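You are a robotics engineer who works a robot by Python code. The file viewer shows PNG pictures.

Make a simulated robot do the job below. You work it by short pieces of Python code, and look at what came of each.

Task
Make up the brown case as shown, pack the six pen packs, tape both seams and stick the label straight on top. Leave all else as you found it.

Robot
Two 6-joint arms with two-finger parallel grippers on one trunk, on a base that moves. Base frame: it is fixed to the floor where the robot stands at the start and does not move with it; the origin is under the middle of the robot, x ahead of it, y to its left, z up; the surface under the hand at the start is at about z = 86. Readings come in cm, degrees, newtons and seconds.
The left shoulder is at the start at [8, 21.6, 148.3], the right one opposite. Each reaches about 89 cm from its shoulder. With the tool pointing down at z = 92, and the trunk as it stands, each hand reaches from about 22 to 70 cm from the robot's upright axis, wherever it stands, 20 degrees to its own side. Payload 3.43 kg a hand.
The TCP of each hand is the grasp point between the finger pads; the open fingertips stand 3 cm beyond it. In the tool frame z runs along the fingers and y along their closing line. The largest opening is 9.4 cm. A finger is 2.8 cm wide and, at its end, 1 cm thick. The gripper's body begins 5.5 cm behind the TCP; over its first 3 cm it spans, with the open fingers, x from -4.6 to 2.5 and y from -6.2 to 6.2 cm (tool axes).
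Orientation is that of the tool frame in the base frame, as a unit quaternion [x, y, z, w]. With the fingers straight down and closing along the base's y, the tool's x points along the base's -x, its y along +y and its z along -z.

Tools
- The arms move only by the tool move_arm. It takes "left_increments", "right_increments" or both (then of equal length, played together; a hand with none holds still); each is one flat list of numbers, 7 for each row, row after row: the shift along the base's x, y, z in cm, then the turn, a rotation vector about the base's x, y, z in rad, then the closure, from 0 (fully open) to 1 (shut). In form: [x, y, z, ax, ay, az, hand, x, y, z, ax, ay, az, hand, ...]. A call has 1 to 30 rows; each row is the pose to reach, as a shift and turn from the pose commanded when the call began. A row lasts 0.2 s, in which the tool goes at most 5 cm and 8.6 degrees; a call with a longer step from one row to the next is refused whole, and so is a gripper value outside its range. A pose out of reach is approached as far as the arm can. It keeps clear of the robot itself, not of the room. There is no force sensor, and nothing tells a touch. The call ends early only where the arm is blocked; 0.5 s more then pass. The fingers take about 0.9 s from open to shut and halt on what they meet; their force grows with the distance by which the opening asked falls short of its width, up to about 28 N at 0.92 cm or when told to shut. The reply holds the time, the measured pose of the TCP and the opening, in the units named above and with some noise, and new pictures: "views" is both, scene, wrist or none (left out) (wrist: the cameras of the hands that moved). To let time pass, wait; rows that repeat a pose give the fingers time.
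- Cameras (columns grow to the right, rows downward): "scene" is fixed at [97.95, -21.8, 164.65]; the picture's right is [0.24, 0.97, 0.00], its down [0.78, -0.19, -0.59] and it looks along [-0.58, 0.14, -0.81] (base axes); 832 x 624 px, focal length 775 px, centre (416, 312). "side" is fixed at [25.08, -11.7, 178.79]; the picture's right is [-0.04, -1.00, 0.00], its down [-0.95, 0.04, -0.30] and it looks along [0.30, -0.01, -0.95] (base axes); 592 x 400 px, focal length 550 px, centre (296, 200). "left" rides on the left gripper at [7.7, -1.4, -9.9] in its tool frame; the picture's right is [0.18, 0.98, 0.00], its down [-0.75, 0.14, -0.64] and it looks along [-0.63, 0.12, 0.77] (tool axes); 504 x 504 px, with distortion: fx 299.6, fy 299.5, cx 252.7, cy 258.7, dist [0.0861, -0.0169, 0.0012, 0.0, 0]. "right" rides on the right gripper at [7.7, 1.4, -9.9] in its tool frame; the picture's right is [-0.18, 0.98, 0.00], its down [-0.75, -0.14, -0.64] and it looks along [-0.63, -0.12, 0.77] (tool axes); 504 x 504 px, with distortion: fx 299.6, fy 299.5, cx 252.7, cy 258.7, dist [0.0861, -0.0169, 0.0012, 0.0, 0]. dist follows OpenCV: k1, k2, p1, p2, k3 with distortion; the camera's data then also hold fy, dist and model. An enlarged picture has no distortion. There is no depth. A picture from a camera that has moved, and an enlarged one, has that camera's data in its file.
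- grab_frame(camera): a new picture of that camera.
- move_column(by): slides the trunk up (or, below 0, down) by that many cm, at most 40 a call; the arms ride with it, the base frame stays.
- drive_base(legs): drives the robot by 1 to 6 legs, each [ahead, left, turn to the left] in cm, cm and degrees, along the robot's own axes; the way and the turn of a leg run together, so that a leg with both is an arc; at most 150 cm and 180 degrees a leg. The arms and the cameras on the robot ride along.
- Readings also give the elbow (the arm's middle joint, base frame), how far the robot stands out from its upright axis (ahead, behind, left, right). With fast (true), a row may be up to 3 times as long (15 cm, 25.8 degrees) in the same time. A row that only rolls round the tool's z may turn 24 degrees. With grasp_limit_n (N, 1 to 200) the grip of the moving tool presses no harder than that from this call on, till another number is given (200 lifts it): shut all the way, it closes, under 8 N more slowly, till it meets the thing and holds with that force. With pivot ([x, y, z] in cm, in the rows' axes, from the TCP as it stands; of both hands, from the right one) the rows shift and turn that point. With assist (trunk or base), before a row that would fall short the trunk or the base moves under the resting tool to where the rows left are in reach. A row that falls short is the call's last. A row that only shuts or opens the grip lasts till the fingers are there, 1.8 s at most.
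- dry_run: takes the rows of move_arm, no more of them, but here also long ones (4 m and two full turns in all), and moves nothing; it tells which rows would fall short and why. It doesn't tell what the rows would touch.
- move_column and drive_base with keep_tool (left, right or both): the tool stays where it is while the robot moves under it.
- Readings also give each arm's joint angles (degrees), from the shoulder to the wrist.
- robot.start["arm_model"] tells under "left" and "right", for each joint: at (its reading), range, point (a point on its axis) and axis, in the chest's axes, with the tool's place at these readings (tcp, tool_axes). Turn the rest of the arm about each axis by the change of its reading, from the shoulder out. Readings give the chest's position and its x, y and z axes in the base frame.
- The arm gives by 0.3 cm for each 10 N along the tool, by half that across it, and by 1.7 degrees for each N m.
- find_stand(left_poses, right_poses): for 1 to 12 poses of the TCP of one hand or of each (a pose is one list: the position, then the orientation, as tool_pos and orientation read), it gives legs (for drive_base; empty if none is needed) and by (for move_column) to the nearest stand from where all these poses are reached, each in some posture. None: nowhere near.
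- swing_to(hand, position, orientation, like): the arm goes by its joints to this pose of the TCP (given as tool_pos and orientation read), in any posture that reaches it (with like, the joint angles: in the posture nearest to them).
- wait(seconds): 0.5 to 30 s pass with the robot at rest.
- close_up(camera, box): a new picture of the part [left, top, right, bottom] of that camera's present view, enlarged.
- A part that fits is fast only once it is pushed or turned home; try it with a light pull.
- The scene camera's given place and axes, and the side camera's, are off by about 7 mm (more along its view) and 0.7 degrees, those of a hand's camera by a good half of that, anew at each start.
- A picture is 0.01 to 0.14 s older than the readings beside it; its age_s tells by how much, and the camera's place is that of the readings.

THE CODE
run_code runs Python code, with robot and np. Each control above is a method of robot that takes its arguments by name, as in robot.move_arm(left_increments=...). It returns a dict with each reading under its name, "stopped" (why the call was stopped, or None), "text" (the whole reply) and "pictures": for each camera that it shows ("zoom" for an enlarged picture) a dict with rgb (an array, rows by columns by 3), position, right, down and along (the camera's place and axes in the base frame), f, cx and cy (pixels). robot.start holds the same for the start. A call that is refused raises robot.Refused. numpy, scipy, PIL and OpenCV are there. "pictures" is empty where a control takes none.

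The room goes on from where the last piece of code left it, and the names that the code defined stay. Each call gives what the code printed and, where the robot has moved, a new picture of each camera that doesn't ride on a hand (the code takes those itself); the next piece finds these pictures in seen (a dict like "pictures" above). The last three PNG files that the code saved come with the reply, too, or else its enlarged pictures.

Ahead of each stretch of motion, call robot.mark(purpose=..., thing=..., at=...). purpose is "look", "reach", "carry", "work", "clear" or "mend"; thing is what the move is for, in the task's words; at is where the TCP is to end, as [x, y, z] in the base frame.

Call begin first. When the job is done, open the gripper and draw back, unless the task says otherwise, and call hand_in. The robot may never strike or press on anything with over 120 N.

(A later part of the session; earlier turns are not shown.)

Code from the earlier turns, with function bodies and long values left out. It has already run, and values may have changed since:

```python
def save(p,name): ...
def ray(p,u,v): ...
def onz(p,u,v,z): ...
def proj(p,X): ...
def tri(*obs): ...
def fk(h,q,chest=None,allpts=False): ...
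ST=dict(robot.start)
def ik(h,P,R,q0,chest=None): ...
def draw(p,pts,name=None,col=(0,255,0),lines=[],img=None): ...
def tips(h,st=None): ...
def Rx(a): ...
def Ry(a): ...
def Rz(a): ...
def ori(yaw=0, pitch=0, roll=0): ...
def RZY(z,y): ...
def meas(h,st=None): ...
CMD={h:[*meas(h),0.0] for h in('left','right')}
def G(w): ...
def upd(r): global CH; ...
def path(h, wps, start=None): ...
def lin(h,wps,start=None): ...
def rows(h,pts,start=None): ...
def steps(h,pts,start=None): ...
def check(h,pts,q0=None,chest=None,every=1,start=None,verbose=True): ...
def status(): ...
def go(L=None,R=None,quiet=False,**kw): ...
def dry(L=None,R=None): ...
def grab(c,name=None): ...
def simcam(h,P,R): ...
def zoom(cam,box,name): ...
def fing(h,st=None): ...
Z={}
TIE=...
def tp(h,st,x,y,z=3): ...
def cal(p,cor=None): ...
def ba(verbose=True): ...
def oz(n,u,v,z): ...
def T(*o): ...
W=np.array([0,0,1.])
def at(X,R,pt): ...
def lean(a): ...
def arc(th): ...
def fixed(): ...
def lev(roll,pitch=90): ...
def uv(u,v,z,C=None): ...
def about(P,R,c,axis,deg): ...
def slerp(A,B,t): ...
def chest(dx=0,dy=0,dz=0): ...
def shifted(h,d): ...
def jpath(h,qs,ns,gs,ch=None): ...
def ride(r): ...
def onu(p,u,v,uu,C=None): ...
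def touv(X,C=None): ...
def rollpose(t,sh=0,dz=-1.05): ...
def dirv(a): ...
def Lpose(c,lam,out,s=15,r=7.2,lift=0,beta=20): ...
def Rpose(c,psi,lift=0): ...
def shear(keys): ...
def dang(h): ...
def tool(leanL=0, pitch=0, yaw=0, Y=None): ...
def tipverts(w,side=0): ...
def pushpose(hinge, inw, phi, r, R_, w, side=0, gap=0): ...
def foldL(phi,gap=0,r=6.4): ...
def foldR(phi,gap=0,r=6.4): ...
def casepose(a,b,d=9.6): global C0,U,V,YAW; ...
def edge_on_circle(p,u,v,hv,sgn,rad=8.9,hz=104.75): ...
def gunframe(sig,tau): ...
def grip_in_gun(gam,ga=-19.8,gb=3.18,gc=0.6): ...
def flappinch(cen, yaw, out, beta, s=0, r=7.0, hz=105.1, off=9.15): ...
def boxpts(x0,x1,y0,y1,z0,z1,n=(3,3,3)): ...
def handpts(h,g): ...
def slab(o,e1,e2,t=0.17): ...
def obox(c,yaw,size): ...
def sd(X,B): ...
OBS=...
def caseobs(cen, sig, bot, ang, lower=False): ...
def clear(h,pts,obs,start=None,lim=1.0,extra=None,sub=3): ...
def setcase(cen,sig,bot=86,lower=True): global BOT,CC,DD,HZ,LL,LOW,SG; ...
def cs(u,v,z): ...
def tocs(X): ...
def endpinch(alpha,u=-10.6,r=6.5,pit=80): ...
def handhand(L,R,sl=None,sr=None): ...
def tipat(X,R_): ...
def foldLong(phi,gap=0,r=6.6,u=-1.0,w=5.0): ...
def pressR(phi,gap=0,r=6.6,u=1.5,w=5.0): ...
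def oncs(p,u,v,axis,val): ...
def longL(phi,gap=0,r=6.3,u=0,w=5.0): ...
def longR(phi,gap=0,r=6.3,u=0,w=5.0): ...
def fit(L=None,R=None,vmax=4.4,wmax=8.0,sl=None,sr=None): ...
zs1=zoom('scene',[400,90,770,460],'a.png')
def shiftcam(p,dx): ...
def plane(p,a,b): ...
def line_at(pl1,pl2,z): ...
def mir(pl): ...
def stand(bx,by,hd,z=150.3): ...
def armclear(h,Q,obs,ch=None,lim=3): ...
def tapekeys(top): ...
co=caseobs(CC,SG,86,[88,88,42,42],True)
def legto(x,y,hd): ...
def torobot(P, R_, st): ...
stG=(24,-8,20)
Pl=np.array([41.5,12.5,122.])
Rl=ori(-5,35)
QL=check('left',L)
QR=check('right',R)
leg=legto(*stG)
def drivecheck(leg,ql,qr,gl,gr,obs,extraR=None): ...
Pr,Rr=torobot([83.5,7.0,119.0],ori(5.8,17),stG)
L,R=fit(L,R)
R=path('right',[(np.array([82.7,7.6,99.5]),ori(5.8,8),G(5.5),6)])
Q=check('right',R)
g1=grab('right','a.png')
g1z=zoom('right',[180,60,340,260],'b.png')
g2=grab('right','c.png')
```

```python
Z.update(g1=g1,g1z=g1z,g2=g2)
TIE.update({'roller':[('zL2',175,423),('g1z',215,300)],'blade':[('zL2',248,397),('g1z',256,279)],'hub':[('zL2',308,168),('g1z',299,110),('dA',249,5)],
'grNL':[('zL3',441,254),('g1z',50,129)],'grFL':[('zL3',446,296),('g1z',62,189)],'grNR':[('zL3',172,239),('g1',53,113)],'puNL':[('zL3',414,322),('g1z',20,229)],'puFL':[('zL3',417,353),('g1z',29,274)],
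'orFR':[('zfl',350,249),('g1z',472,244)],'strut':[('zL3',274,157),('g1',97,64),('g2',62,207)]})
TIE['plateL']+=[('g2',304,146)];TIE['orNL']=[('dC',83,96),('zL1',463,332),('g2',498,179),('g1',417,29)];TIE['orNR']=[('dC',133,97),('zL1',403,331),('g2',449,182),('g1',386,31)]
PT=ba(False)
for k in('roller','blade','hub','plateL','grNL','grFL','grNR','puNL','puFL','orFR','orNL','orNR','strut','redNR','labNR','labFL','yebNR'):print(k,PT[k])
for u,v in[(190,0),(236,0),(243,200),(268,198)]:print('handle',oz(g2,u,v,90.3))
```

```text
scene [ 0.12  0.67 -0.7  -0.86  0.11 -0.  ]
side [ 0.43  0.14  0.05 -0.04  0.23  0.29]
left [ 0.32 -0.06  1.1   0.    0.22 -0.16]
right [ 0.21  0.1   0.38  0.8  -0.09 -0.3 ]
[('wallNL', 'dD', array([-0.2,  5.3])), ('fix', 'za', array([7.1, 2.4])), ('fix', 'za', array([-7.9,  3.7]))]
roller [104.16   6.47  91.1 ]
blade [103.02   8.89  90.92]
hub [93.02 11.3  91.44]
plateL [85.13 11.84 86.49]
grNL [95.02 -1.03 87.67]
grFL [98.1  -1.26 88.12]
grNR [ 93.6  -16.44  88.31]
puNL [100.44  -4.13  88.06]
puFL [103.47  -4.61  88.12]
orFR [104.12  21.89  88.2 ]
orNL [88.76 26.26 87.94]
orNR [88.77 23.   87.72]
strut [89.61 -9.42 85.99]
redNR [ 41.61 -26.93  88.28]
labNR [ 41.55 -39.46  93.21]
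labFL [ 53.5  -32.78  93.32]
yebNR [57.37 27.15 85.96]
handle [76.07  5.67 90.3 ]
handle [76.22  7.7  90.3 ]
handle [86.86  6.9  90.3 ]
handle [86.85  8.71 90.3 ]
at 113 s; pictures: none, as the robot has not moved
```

```python
Pg=np.array([83.6,7.58,89.35]);Rg=ori(5.9,8)
R=path('right',[(Pg+[-0.3,0,3],Rg,G(4.6),3),(Pg,Rg,G(4.2),2)])+[(Pg,Rg,1.0)]
Q=check('right',R);armclear('right',Q,{**co,**OBS});clear('right',R,{**co,**OBS},lim=1)
go(None,R)
g3=grab('right','a.png')
Pm,Rm=meas('right');Gw=Rz(5.9)
GUN_R=Rm.T@Gw; GUN_P=Rm.T@(np.array([103.9,6.5,88.85])-Pm); HOME=(CMD['right'][0].copy(),CMD['right'][1].copy());print(GUN_P,GUN_R)
```

```text
right n 6 step 2.8 0.0 bad [] 
  min [-18.  30.   0.  34.  -5. -84.  33.] max [-18.  37.   0.  60.  -4. -64.  34.] end [-18.  37.   0.  34.  -5. -64.  34.]
   arm right {('fore', 'flap right'): {2: 2.9, 3: 2.7, 4: 2.7, 5: 2.7}}
   right ('tip', 'table') {4: 0.2, 5: 0.2}
left [ 66.71  23.13 122.15] err [-0.16 -0.08 -0.02] ang 0.1 w 8.98 q [ -11.   11.    0.  133.   -4. -109.    4.]
right [83.58  7.42 89.67] err [-0.02 -0.16  0.32] ang 0.2 w 2.61 q [-18.  36.   0.  36.  -5. -65.  33.]
t 114.8 chest [23.46, -8.0, 150.14]
[-19.79  -3.03   3.66] [[-0.99 -0.   -0.14]
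 [-0.    1.    0.  ]
 [ 0.14  0.   -0.99]]
at 115 s; pictures: scene, side, a.png
```

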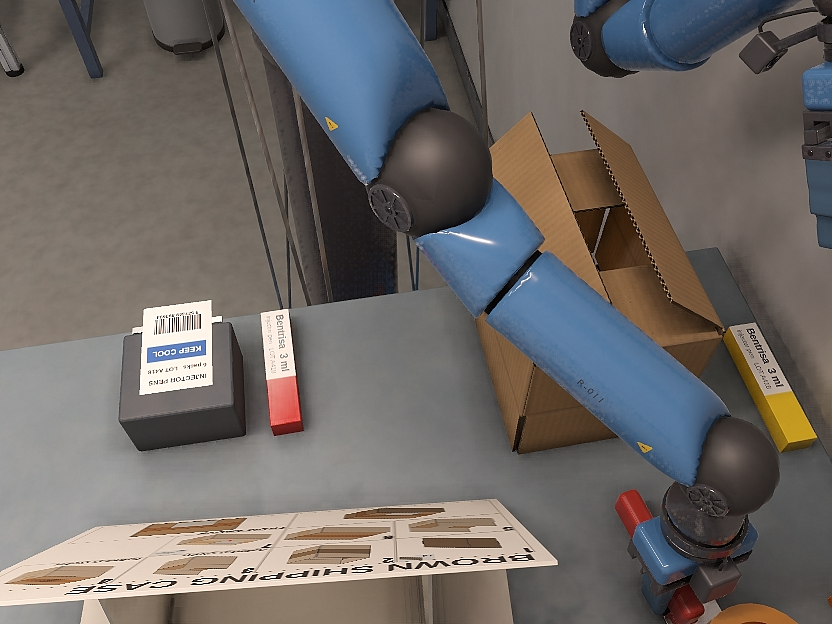

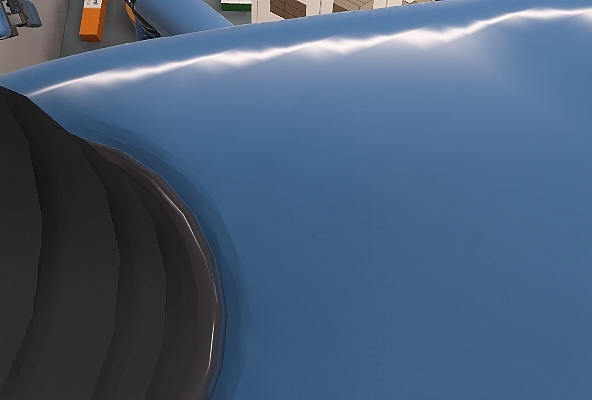

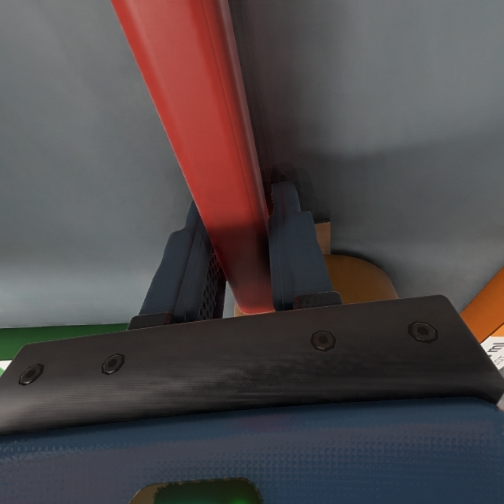

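```python
def gunpts():
    th=np.linspace(0,2*np.pi,24,endpoint=False);d={}
    d['roller']=np.array([[1.3*np.cos(t),1.3*np.sin(t),c] for t in th for c in(-2.45,0,2.45)])
    d['roll']=np.array([[-10.35+5.5*np.cos(t),5.88+5.5*np.sin(t),c] for t in th for c in(-2.45,0,2.6)])
    d['blade']=np.array([[-0.95,2.53,c] for c in(-2.45,0,2.45)])
    d['plate']=np.array([[a,b,-2.7] for a,b in[(-18.2,1.7),(-18.2,7.2),(-10,.9),(-2,0),(0,0)]])
    d['handle']=boxpts(-29.6,-16.6,2,4.2,-1.5,1.5,(5,2,2))
    return {k:v@GUN_R.T+GUN_P for k,v in d.items()}
R=path('right',[(Pg+[0,0,4],ori(5.9,10),1,2),(np.array([83.3,7.3,119.3]),ori(5.9,18),1,8)])
Q=check('right',R);clear('right',R,{**co,**OBS},lim=1,extra=gunpts())
robot.mark(purpose='carry',thing='tape gun',at=list(R[-1][0]))
go(None,R)
g4=grab('right','a.png');gl=grab('left','b.png')
```

```text
right n 10 step 4.1 1.0 bad [] 
  min [ -20.   28.    0.   44.  -11. -113.   28.] max [-18.  34.   0.  95.  -5. -70.  33.] end [ -20.   33.    0.   95.  -11. -113.   28.]
   right ('tip', 'table') {0: 0.8}
   right ('roller', 'table') {0: 0.8}
   right ('roll', 'table') {0: 0.7}
   right ('blade', 'table') {0: 0.8}
   right ('plate', 'table') {0: 0.4}
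left [ 66.74  23.15 122.12] err [-0.13 -0.06 -0.05] ang 0.1 w 8.98 q [ -11.   11.    0.  133.   -4. -109.    4.]
right [ 83.25   7.39 119.64] err [-0.05  0.09  0.34] ang 0.4 w 2.61 q [ -20.   34.    0.   95.  -11. -114.   28.]
t 117.3 chest [23.49, -7.97, 150.13]
at 117 s; pictures: scene, side, a.png, b.png
```

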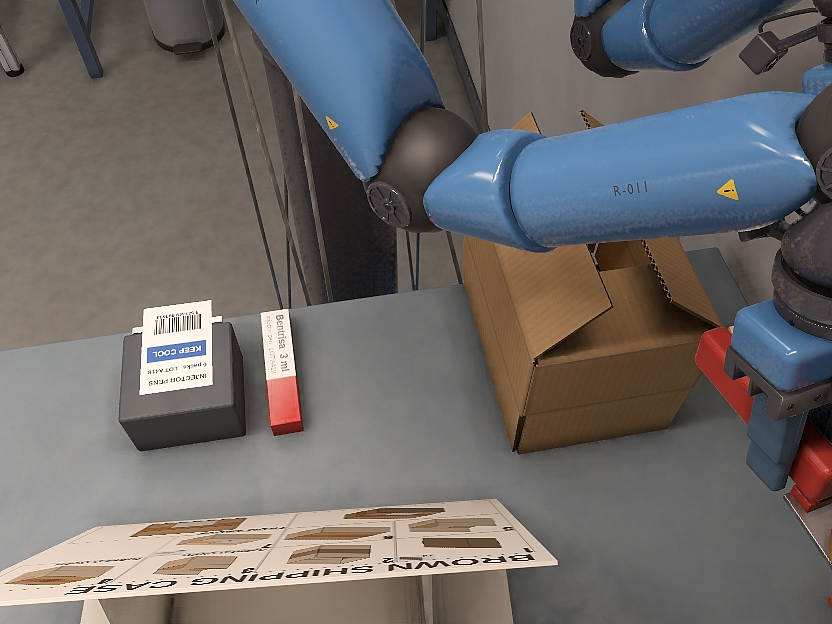

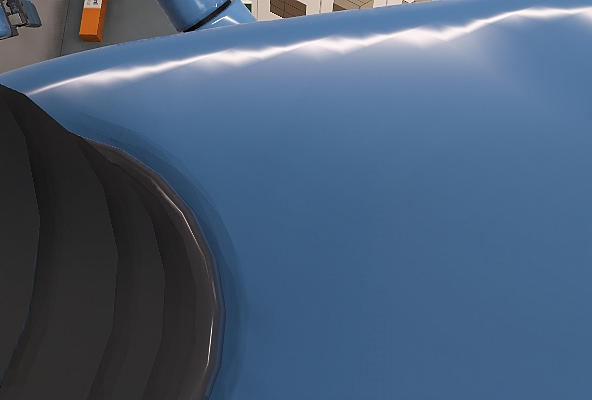

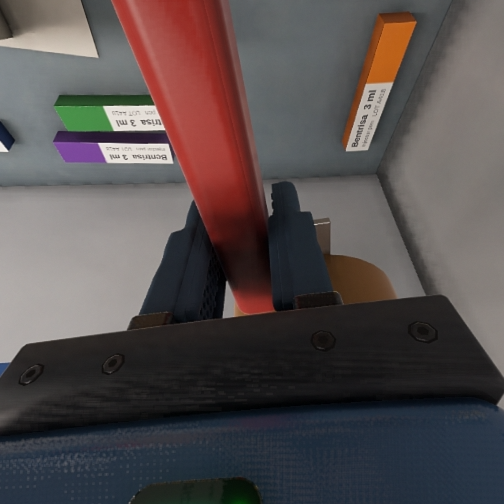

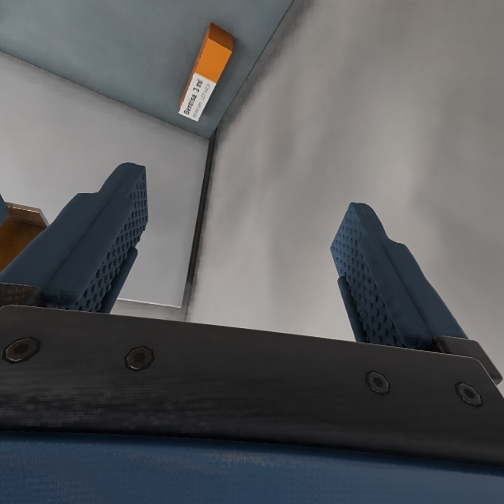

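```python
leg=legto(3.5,0,0);print(leg)
drivecheck(leg,ST['left_joint angles'],ST['right_joint angles'],CMD['left'][2],1,{**co,**OBS},gunpts())
robot.mark(purpose='carry',thing='tape gun',at=[55,-6,119.5])
ride(robot.drive_base(legs=[leg]));print(ST['robot x, y, heading']);status()
```

```text
[-18.27906996450949, 11.585288090610447, -20.3]
   left clear
   right clear
   ends 3.5 0.0 0.0 [ 54.8   14.5  122.01] [ 64.88  -6.07 119.71]
[3.68, -0.24, 0.4]
left [ 54.71  14.83 122.19] err [0. 0. 0.] ang 0.0 w 8.98 q [ -11.   11.    0.  133.   -4. -109.    4.]
right [ 64.86  -5.54 119.89] err [0. 0. 0.] ang 0.0 w 2.61 q [ -20.   34.    0.   95.  -11. -113.   28.]
t 119.7 chest [3.53, 0.13, 150.23]
at 120 s; pictures: scene, side
```

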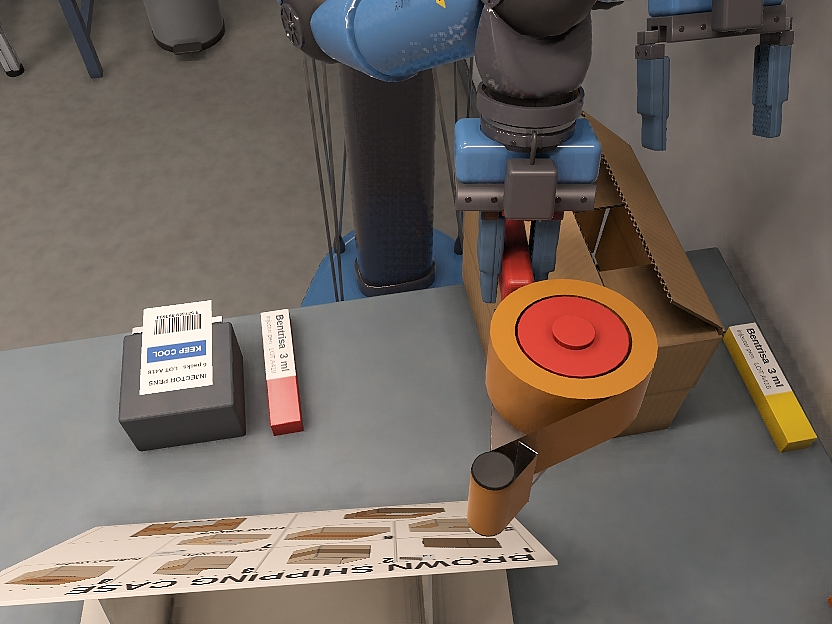

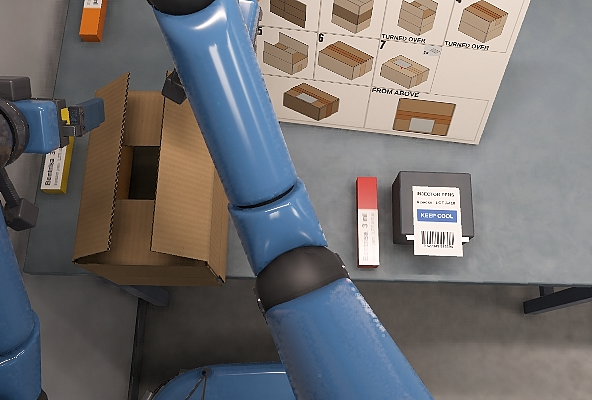

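```python
def gunworld(st=None):
    P,R_=meas('right',st);return P+R_@GUN_P,R_@GUN_R
def gundraw(p,name):
    o,Gm=gunworld();th=np.linspace(0,2*np.pi,25);ln=[]
    for ca,cb,r in((0,0,1.3),(-10.35,5.88,5.5)):
        for c in(-2.45,2.45):
            q=[o+Gm@[ca+r*np.cos(t),cb+r*np.sin(t),c] for t in th];ln+=list(zip(q[:-1],q[1:]))
    ln.append((o+Gm@[-.95,2.53,-2.45],o+Gm@[-.95,2.53,2.45]))
    draw(cal(p),[],name,lines=ln)
zg=zoom('scene',[440,400,620,545],'a.png');gundraw(zg,'b.png');zg2=zoom('scene',[440,260,720,545],'c.png');gundraw(zg2,'c.png')
```

```text
at 120 s; pictures: a.png, b.png, c.png
```

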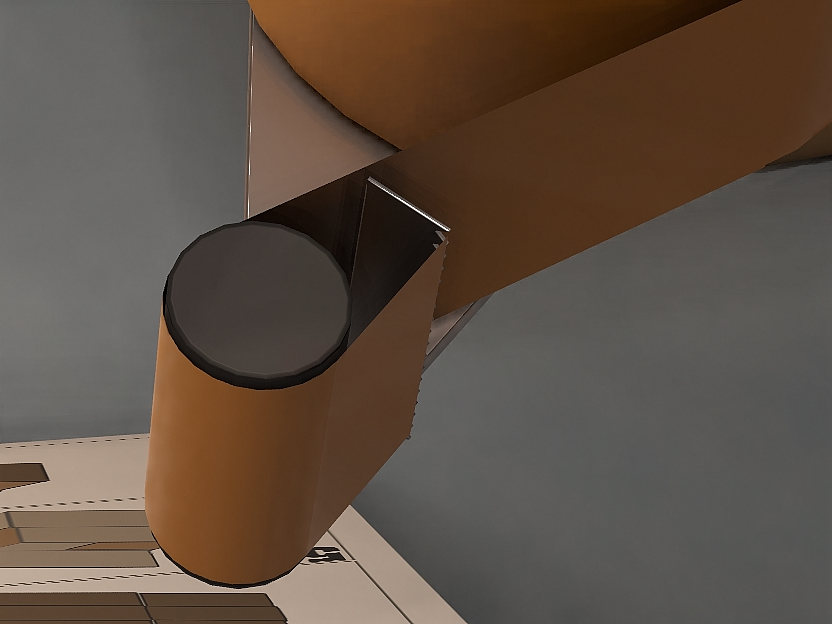

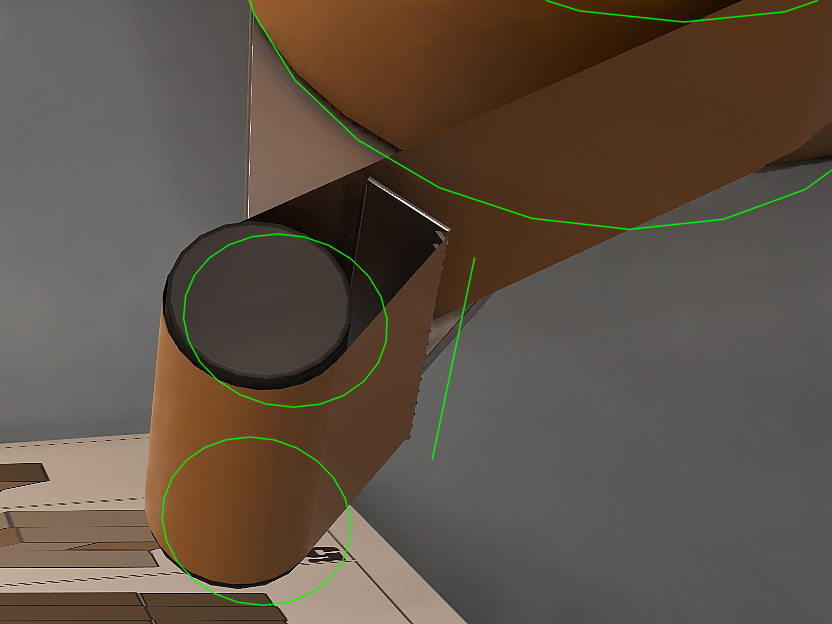

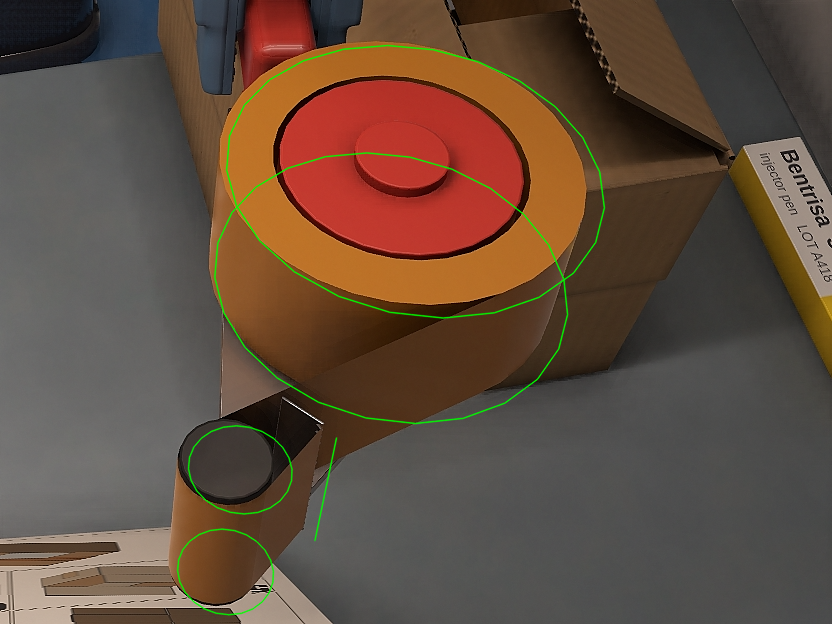

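```python
zd1=zoom('side',[50,50,280,300],'a.png');gl=grab('left','b.png')
print('prev scene: FR',oz(zs1,334,458,105.05),'FL',oz(zs1,649,408,105.05),'NR',oz(zs1,221,128,105.1),'bFR',oz(zs1,293,609,86),'bNR',oz(zs1,211,318,86))
```

```text
prev scene: FR [ 65.56  -2.3  105.05] FL [ 66.66  15.66 105.05] NR [ 39.98  -1.17 105.1 ] bFR [65.34 -2.49 86.  ] bNR [40.75 -1.05 86.  ]
at 120 s; pictures: a.png, b.png
```

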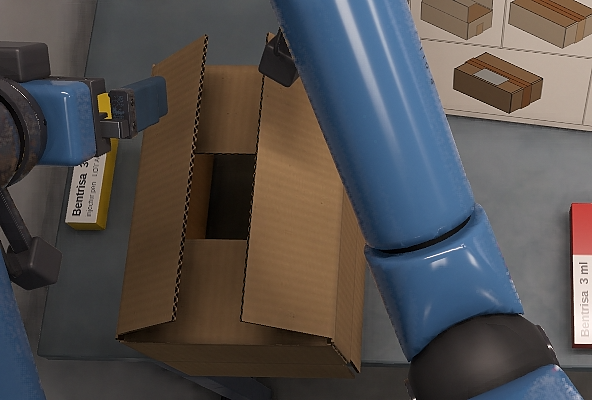

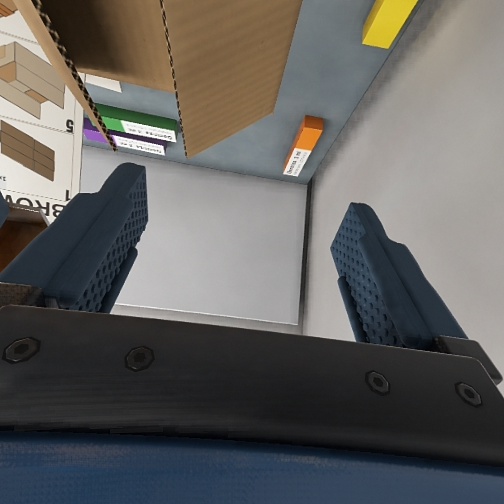

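```python
K={'L far':T((zs1,562,355),(zd1,208,35),(gl,187,157)),'R far':T((zs1,461,364),(zd1,268,33),(gl,115,150)),'L near':T((zs1,410,35),(zd1,174,320)),'R near':T((zs1,326,37),(zd1,240,321)),'NR':T((zs1,221,128),(zd1,333,343)),'NL':T((zs1,494,95),(zd1,117,337)),'FL':T((zs1,649,408),(gl,276,110))}
for k,v in K.items():print(k,v)
far=(K['L far'][0]+K['R far'][0])/2;near=(K['L near'][0]+K['R near'][0])/2
print((far+near)/2,np.degrees(np.arctan2(*(far-near)[1::-1])),(K['NR'][0]+K['FL'][0])/2)
```

```text
L far (array([ 66.02,   9.04, 111.3 ]), [0.1, 0.08, 0.18])
R far (array([ 65.65,   3.6 , 111.89]), [0.13, 0.08, 0.14])
L near (array([ 40.82,  10.47, 111.08]), [0.04, 0.04])
R near (array([ 40.37,   5.11, 111.65]), [0.09, 0.09])
NR (array([ 39.7 ,  -1.03, 104.82]), [0.04, 0.04])
NL (array([ 41.05,  17.41, 104.8 ]), [0.04, 0.04])
FL (array([ 66.62,  15.96, 104.94]), [0.21, 0.21])
[ 53.21   7.05 111.48] -3.3360263154515404 [ 53.16   7.46 104.88]
at 120 s; pictures: none, as the robot has not moved
```

```python
setcase((53.15,7.35),-3.4);TOP=105.35
def gunpose(u,z,tau,v=0):
    Gm=gunframe(SG,tau);R_=Gm@GUN_R.T;return cs(u,v,z)-R_@GUN_P,R_,1.0
def holder(u,v,z,w,pit=40,ln=0,yaw=0):
    R_=tool(ln,pit,yaw,Y=SG);vs=tipverts(w)@R_.T;low=vs[vs[:,2]<vs[:,2].min()+.15].mean(0)
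    return cs(u,v,z)-low,R_,G(w)
L=path('left',[(*holder(-5,-0.3,114.5,7.4),5),(*holder(-4,-0.3,111.6,7.4),3)])
L2=[holder(-4,v,z,w) for v,z,w in[(-.3,110.4,7.0),(-.2,109.2,5.8),(-.1,107.8,4.8),(0,106.4,4.2),(0,105.4,4.0),(0,TOP-0.6,4.0),(0,TOP-0.6,4.0)]]
g0=gunpose(16.6,100.2,3);r0,Rr0=CMD['right'][:2];o0,G0=gunworld()
def viagun(o,Gm):R_=Gm@GUN_R.T;return np.array(o)-R_@GUN_P,R_,1.0
G1=gunframe(SG,3)
R=path('right',[(*viagun([87,0,123],slerp(G0,G1,.25)),4),(*viagun([84,7,112],slerp(G0,G1,.62)),6),(*viagun([73,6.5,101.5],slerp(G0,G1,.93)),5),(*g0,2)])
L,R=fit(L+[L[-1]]*2+L2,R)
co=caseobs(CC,SG,86,[88,88,46,42],True)
QL=check('left',L);QR=check('right',R);clear('left',L,{**co,**OBS});clear('right',R,{**co,**OBS},lim=2.5,extra=gunpts());armclear('right',QR,{**co,**OBS});armclear('left',QL,{**co,**OBS})
def gunleft(L,R,QL):
    n=max(len(L),len(R));L=list(L)+[L[-1]]*(n-len(L));R=list(R)+[R[-1]]*(n-len(R));QL=list(QL)+[QL[-1]]*(n-len(QL));o=[];o2=[]
    for l,r,q in zip(L,R,QL):
        A=np.vstack(list(handpts('left',l[2]).values()))@l[1].T+l[0];B=np.vstack(list(handpts('right',G(2.6)).values())+list(gunpts().values()))@r[1].T+r[0]
        p=fk('left',q,None,True)[2];F=np.r_[np.linspace(p[1],p[3],8),np.linspace(p[3],p[5],10)]
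        o.append(np.linalg.norm(A[:,None]-B[None],axis=2).min());o2.append(np.linalg.norm(F[:,None]-B[None],axis=2).min()-5)
    print('   gun-lefthand',np.round(o,1),'\n   gun-leftarm',np.round(o2,0))
gunleft(L,R,QL);dry(L,R)
```

```text
left n 18 step 2.3 1.0 bad [] 
  min [ -31.  -11.    0.  125.  -17. -108.    6.] max [-14.   8.   0. 139.  -6. -78.  24.] end [-30. -11.   0. 125. -17. -78.  24.]
right n 18 step 4.4 7.4 bad [(7, 0.8, 13), (8, 1.6, 5), (9, 2.1, 5), (10, 2.1, 5), (11, 1.6, 6), (12, 0.8, 6), (14, 0.7, 6), (15, 1.4, 6), (16, 2.0, 3), (17, 2.7, 3)] 
  min [ -26.   40.    0.    2.   -8. -115.   35.] max [ -6.  81.   0.  89.  87. -77.  72.] end [ -6.  65.   0.   2.  87. -80.  65.]
   left ('tip', 'flap right') {7: 1.0, 8: 0.3, 9: 0.3, 10: 0.3, 11: -0.2, 12: -0.1, 13: -0.1, 14: 0.5}
   left ('tip', 'flap left') {8: 0.5, 9: 0.5, 10: 0.4, 11: -0.1, 12: -0.2, 13: -0.2, 14: -0.0}
   left ('finger', 'flap left') {11: 0.5, 12: -0.1, 13: -0.0, 14: -0.1, 15: -0.2, 16: -0.1, 17: -0.1}
   left ('finger', 'flap right') {11: 0.4, 12: -0.1, 13: -0.2, 14: -0.2, 15: -0.1, 16: -0.1, 17: -0.1}
   left ('body', 'flap right') {14: 0.3, 15: -0.0, 16: 0.1, 17: 0.1}
   left ('body', 'flap left') {14: 0.8, 15: 0.0, 16: -0.1, 17: 0.1}
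   left ('tip', 'flap near') {15: 0.1, 16: 0.1, 17: 0.2}
   right ('roller', 'wall far') {17: 2.0}
   arm right clear
   arm left clear
   gun-lefthand [ 5.4  5.   8.8 12.1 16.  19.  21.5 23.8 24.9 25.4 25.6 25.5 24.7 23.8 22.4 21.1 19.7 18.3] 
   gun-leftarm [13. 13. 15. 19. 23. 26. 28. 30. 31. 32. 32. 31. 31. 30. 29. 29. 28. 27.]
right hand would fall short: row 8, 9, 10, 11, 12, 13 (row 8: the arm is stretched; short by 1.0 cm and 5.0 degrees; another posture of the arm reaches the last pose; with assist the robot looks for a place from which the rows are in reach)
at 120 s; pictures: scene, side
```

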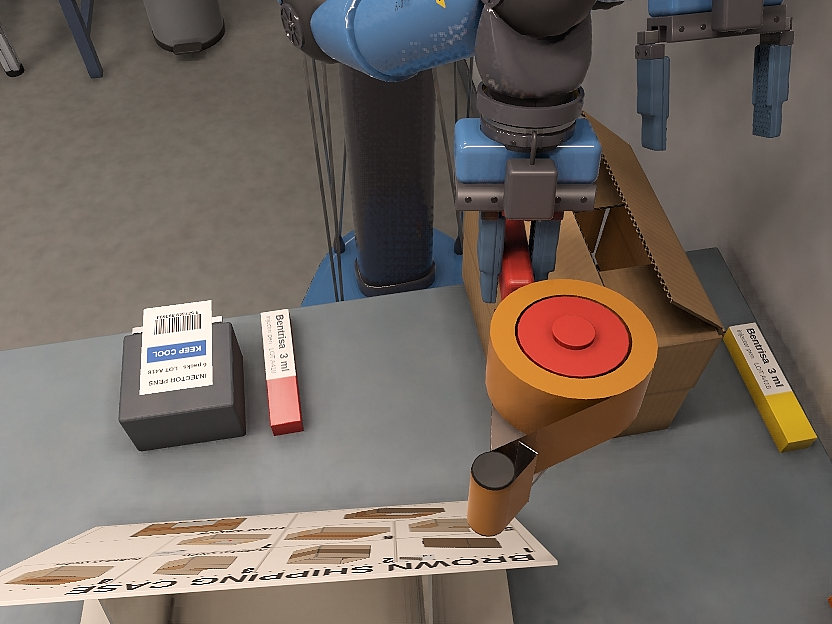

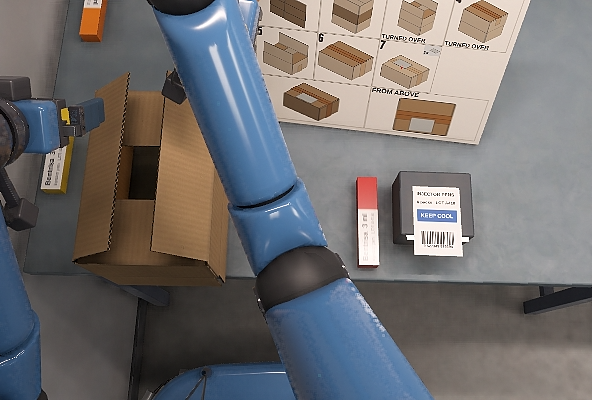

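```python
L=path('left',[(*holder(-5,-0.3,114.5,7.4),5),(*holder(-4,-0.3,111.6,7.4),3)])
g0=gunpose(16.2,100.2,10);G1=gunframe(SG,10)
R=path('right',[(*viagun([83,-1,124],Ry(-6)@slerp(G0,G1,.25)),4),(*viagun([79,6,114],Ry(-8)@slerp(G0,G1,.62)),6),(*viagun([72,6.3,102.5],Ry(-4)@slerp(G0,G1,.93)),5),(*g0,2)])
L,R=fit(L+[L[-1]]*2+L2,R)
QL=check('left',L);QR=check('right',R);clear('right',R,{**co,**OBS},lim=2.5,extra=gunpts());armclear('right',QR,{**co,**OBS});gunleft(L,R,QL);dry(L,R)
```

```text
left n 18 step 2.6 1.0 bad [] 
  min [ -31.  -11.    0.  125.  -17. -108.    6.] max [-15.   8.   0. 139.  -6. -78.  24.] end [-30. -11.   0. 125. -17. -78.  24.]
right n 18 step 4.3 7.3 bad [(1, 0.5, 7)] 
  min [ -27.   35.    0.   63.   -8. -115.   35.] max [ -7.  52.   0.  92.  80. -79.  89.] end [ -7.  35.   0.  63.  80. -79.  89.]
   right ('roller', 'wall far') {17: 1.6}
   right ('roll', 'flap left') {17: 2.1}
   right ('roll', 'flap right') {17: 2.1}
   arm right clear
   gun-lefthand [ 4.7  3.5  6.9  8.7 11.4 13.3 15.  16.5 16.7 16.8 16.9 17.3 17.4 17.5 17.4 17.3 17.3 17.1] 
   gun-leftarm [12. 12. 12. 15. 17. 19. 20. 21. 21. 22. 22. 23. 23. 23. 23. 23. 24. 24.]
right hand would fall short: row 2 (row 2: joint 5 at its end (1 is at the shoulder); short by 2.2 cm and 3.0 degrees; another posture of the arm reaches the last pose; with assist the robot looks for a place from which the rows are in reach)
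at 120 s; pictures: scene, side
```

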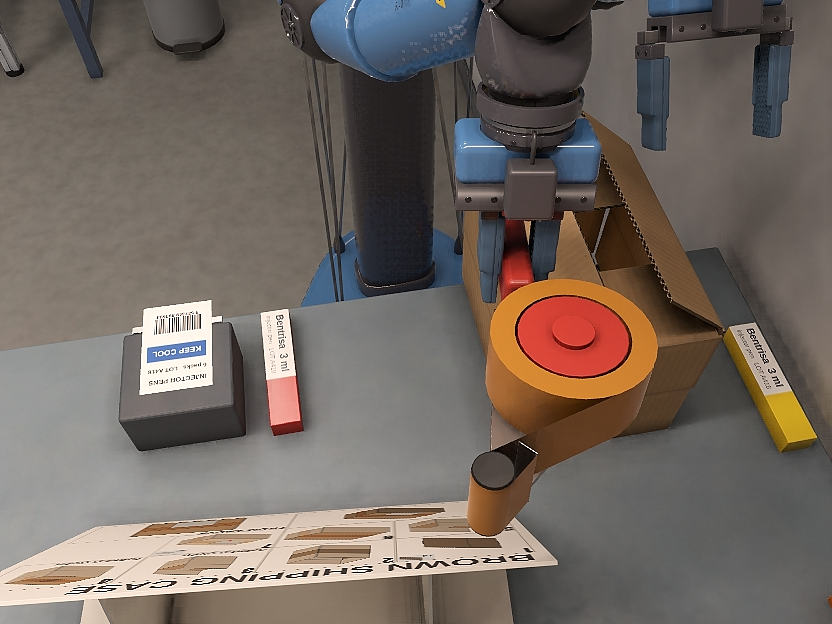

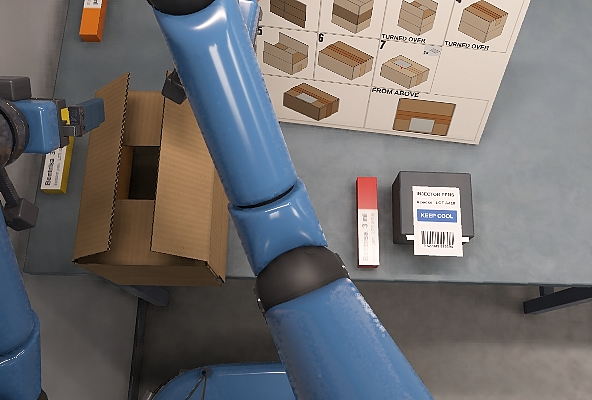

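```python
L=path('left',[(*holder(-6,1.5,115.5,7.4),5),(*holder(-4,-0.3,113,7.4),4),(*holder(-4,-0.3,111.6,7.4),2)])
R=path('right',[(*viagun([83,-3,124.5],Ry(-12)@slerp(G0,G1,.25)),4),(*viagun([79,5.5,114],Ry(-9)@slerp(G0,G1,.62)),6),(*viagun([72.3,6.3,102.5],Ry(-4)@slerp(G0,G1,.93)),5),(*g0,2)])
L,R=fit(L,R)
QL=check('left',L);QR=check('right',R);clear('right',R,{**co,**OBS},lim=2.5,extra=gunpts());gunleft(L,R,QL)
r=robot.dry_run(left_increments=rows('left',L),right_increments=rows('right',R))['text'];print(r)
if r.startswith('every'):
    robot.mark(purpose='carry',thing='tape gun',at=list(R[-1][0]))
    go(L,R)
    gl=grab('left','a.png');zg=zoom('scene',[500,250,740,480],'b.png');gundraw(zg,'c.png')
```

```text
left n 18 step 2.8 0.9 bad [] 
  min [ -30.   -6.    0.  134.  -17. -108.    6.] max [-14.   7.   0. 143.  -6. -91.  21.] end [-30.  -6.   0. 134. -17. -91.  21.]
right n 18 step 4.2 7.3 bad [] 
  min [ -26.   35.    0.   63.   -7. -114.   35.] max [ -7.  49.   0.  93.  80. -79.  89.] end [ -7.  35.   0.  63.  80. -79.  89.]
   right ('roller', 'wall far') {17: 1.6}
   right ('roll', 'flap left') {17: 2.1}
   right ('roll', 'flap right') {17: 2.1}
   gun-lefthand [ 5.3  4.7  6.9  9.2 10.7 12.1 13.5 14.9 15.3 15.7 16.2 16.3 16.1 15.8 15.6 15.4 14.7 14.1] 
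   gun-leftarm [13. 13. 13. 15. 16. 18. 19. 19. 20. 21. 22. 22. 23. 23. 24. 24. 25. 25.]
every row is in reach
left [ 48.53   7.15 114.87] err [ 0.32 -0.19  0.14] ang 0.2 w 7.39 q [-30.  -6.   0. 134. -17. -91.  21.]
right [ 68.81   5.4  120.43] err [ 0.07 -0.2  -0.1 ] ang 0.3 w 2.61 q [ -7.  35.   0.  63.  80. -79.  89.]
t 124.5 chest [3.8, -0.08, 150.18]
at 125 s; pictures: scene, side, a.png, b.png, c.png
```

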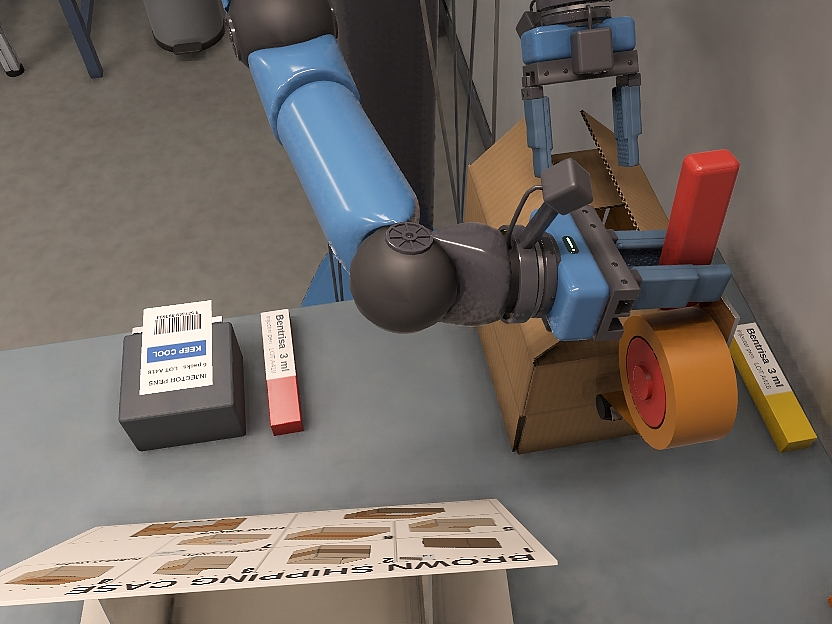

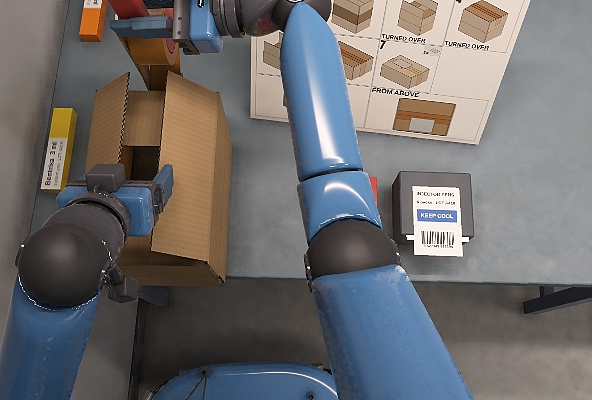

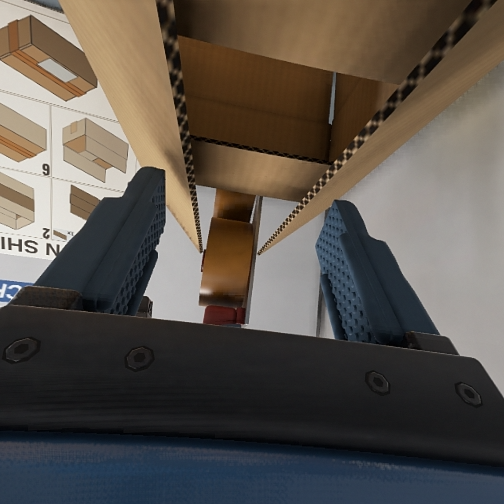

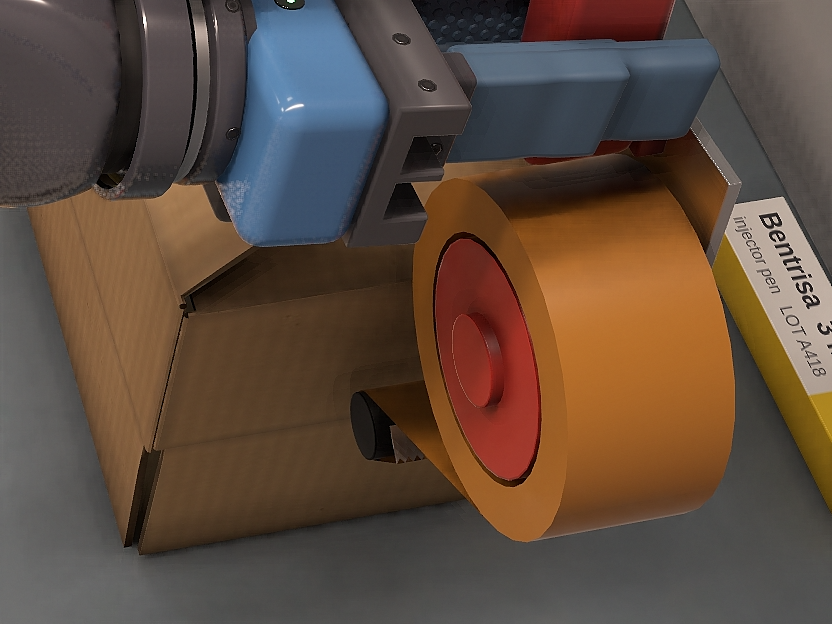

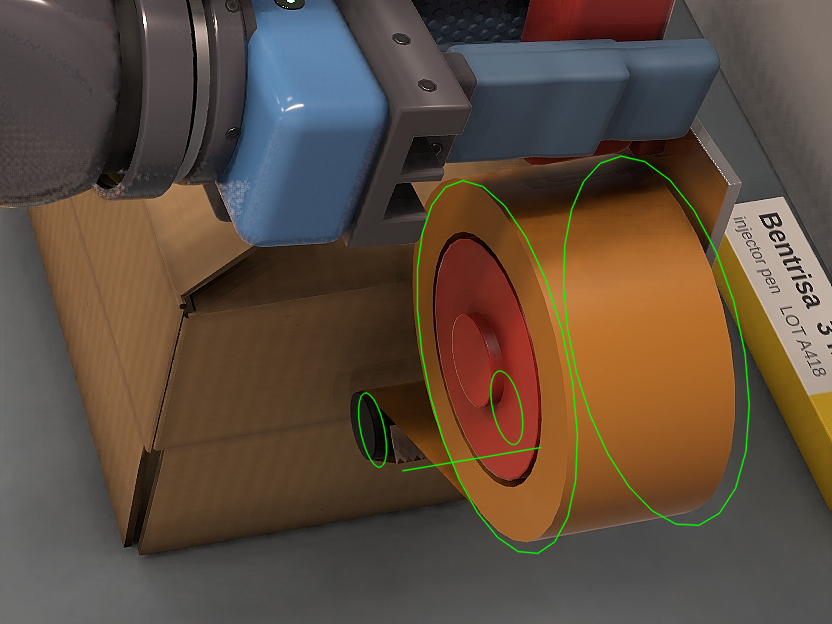

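```python
L2=[holder(-4,v,z,w) for v,z,w in[(-.15,110.6,6.9),(-.1,109.6,6.0),(-.1,108.4,5.0),(0,107.1,4.3),(0,106.0,4.0),(0,105.2,4.0),(0,TOP-0.6,4.0)]]
robot.mark(purpose='work',thing='brown case',at=list(L2[-1][0]))
go(L2)
gl=grab('left','a.png');zg=zoom('scene',[440,130,760,480],'b.png')
```

```text
left [ 48.34   7.2  108.56] err [ 0.11 -0.44  0.68] ang 0.5 w 3.97 q [-30. -11.   0. 126. -17. -78.  24.]
right [ 68.73   5.49 120.58] err [-0.01 -0.11  0.05] ang 0.3 w 2.61 q [ -7.  35.   0.  63.  80. -79.  89.]
t 126.3 chest [3.39, -0.01, 150.3]
at 126 s; pictures: scene, side, a.png, b.png
```

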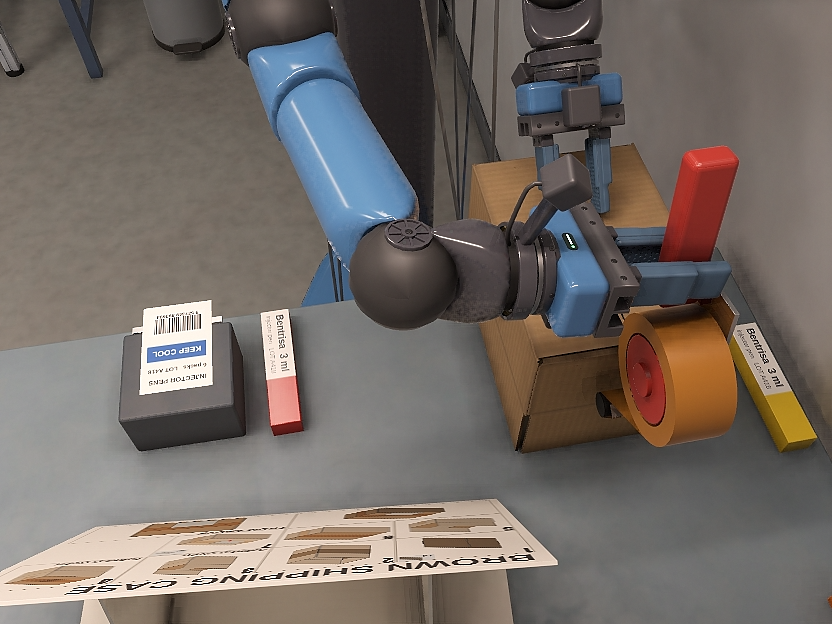

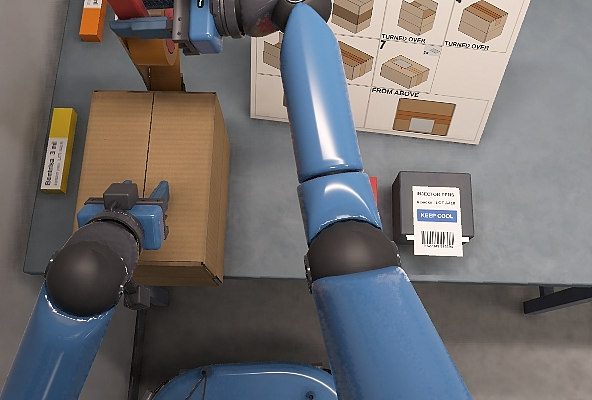

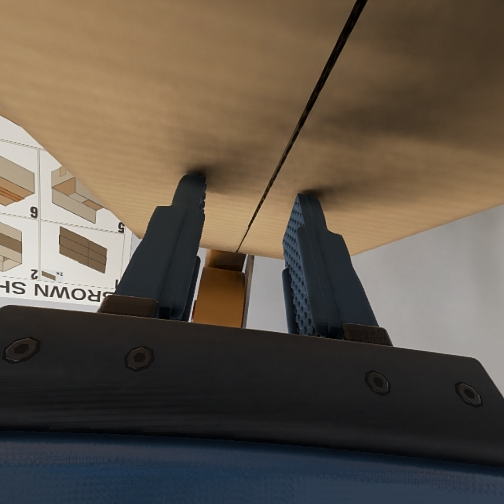

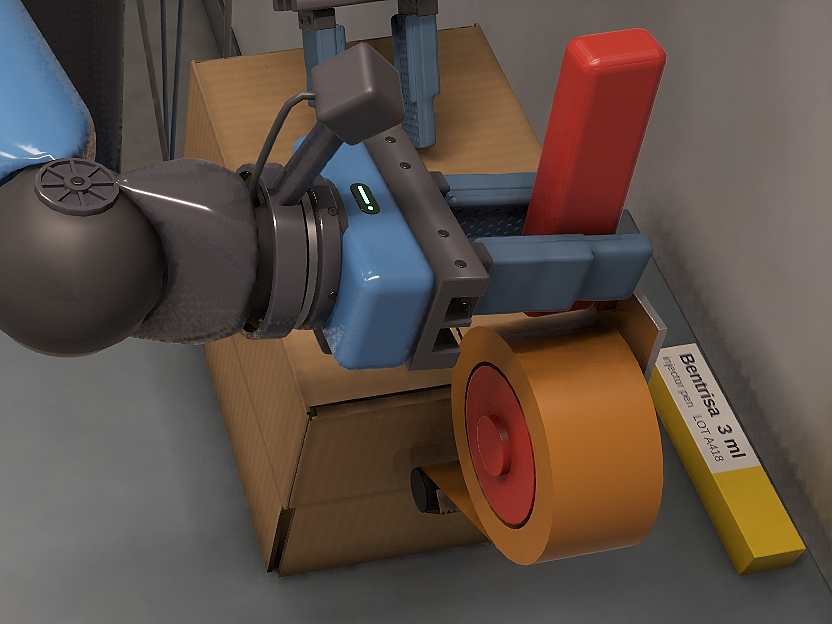

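```python
zd1=zoom('side',[70,40,240,160],'a.png');zl=zoom('left',[170,200,310,340],'b.png');zd2=zoom('side',[60,190,240,310],'c.png')
```

```text
at 126 s; pictures: a.png, b.png, c.png
```

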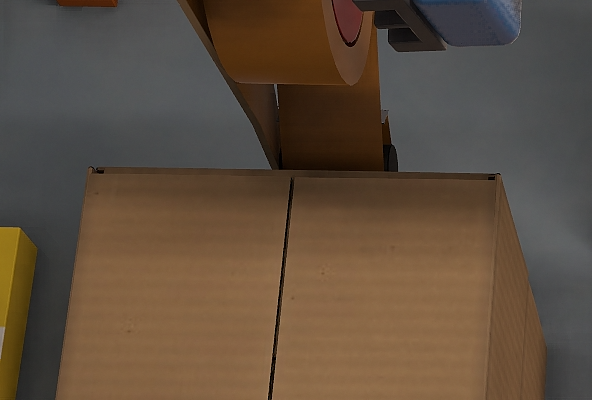

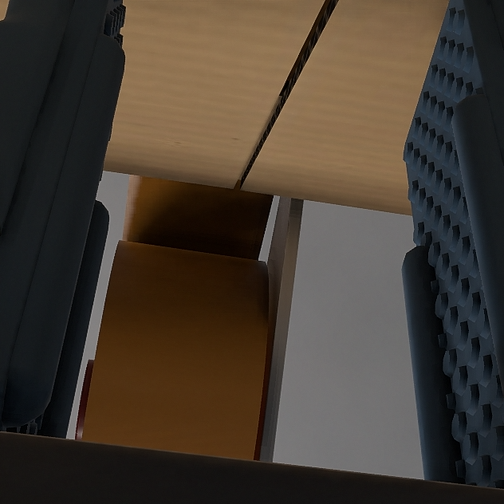

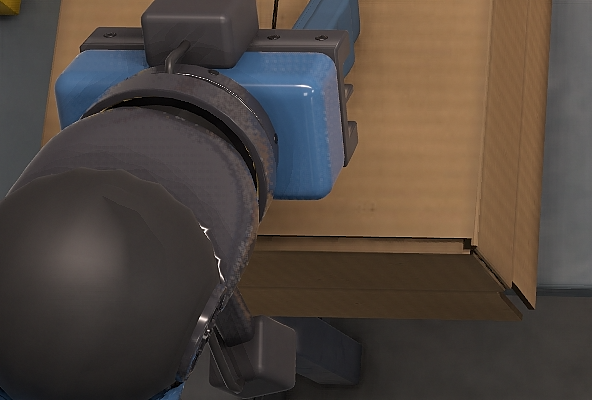

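```python
X=T((zd1,292,178),(zl,238,189));print('seam far',tocs(X[0]),X[1])
print('far corners',tocs(oz(zd1,90,168,105.0)),tocs(oz(zd1,500,175,105.0)),'FR tri',tocs(T((zd1,498,175),(zg,311,413))[0]),'NR',tocs(T((zd2,474,249),(zg,191,62))[0]),'seam mid',tocs(oz(zd1,269,398,105.5)),tocs(oz(zd2,275,15,105.5)))
print('tape edges L cam',oncs(zl,129,177,0,18),oncs(zl,273,196,0,18),'roll',oncs(zl,119,240,0,15.5),oncs(zl,269,262,0,15.5))
print('side: tape',oncs(zd1,281,160,0,15.8),oncs(zd1,383,160,0,15.8),'roller end',tocs(T((zd1,391,163),(zg,421,490))[0]))
o,Gm=gunworld();print(tocs(o),tocs(o+Gm[:,2]*2.5))
```

```text
seam far [ 12.66   0.59 105.29] [0.06, 0.06]
far corners [ 13.16   9.75 105.  ] [ 13.11  -8.72 105.  ] FR tri [ 13.06  -8.63 105.1 ] NR [-13.02  -8.71 104.84] seam mid [  1.98   0.47 105.5 ] [ -3.19   0.43 105.5 ]
tape edges L cam [ 18.    -2.45 104.42] [ 18.     2.16 104.35] roll [ 15.5   -2.38 106.77] [ 15.5    2.04 106.79]
side: tape [ 15.8    2.34 101.2 ] [ 15.8   -2.53 101.35] roller end [ 16.08  -2.78 100.53]
[ 16.21  -0.07 100.25] [ 16.2   -2.57 100.24]
at 126 s; pictures: none, as the robot has not moved
```

```python
Pm,Rm=meas('right');GUN_P=GUN_P+Rm.T@(DD*-0.1+LL*-0.15+W*0.25)
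setcase(cs(0,0.5,0),-3.15)
def gunstate():
    o,Gm=gunworld();P,R_,_=CMD['right'];oc=P+R_@GUN_P
    print('roller',tocs(o),'cmd',tocs(oc),'defl',tocs(o)-tocs(oc),'dang',dang('right'),'w',ST['right_grip_width'])
R=[gunpose(15.4,99.9,10,0.1),gunpose(14.7,99.8,10,0.1),gunpose(14.3,99.8,10,0.1),gunpose(14.05,99.8,10,0.1)]
robot.mark(purpose='work',thing='tape gun',at=list(R[-1][0]))
go(None,R,quiet=True);gunstate()
zg=zoom('scene',[560,340,680,450],'a.png')
```

```text
roller [14.72 -0.07 99.76] cmd [14.05  0.1  99.8 ] defl [ 0.67 -0.17 -0.04] dang [-0.02 -1.43 -0.03] w 2.61
at 127 s; pictures: scene, side, a.png
```

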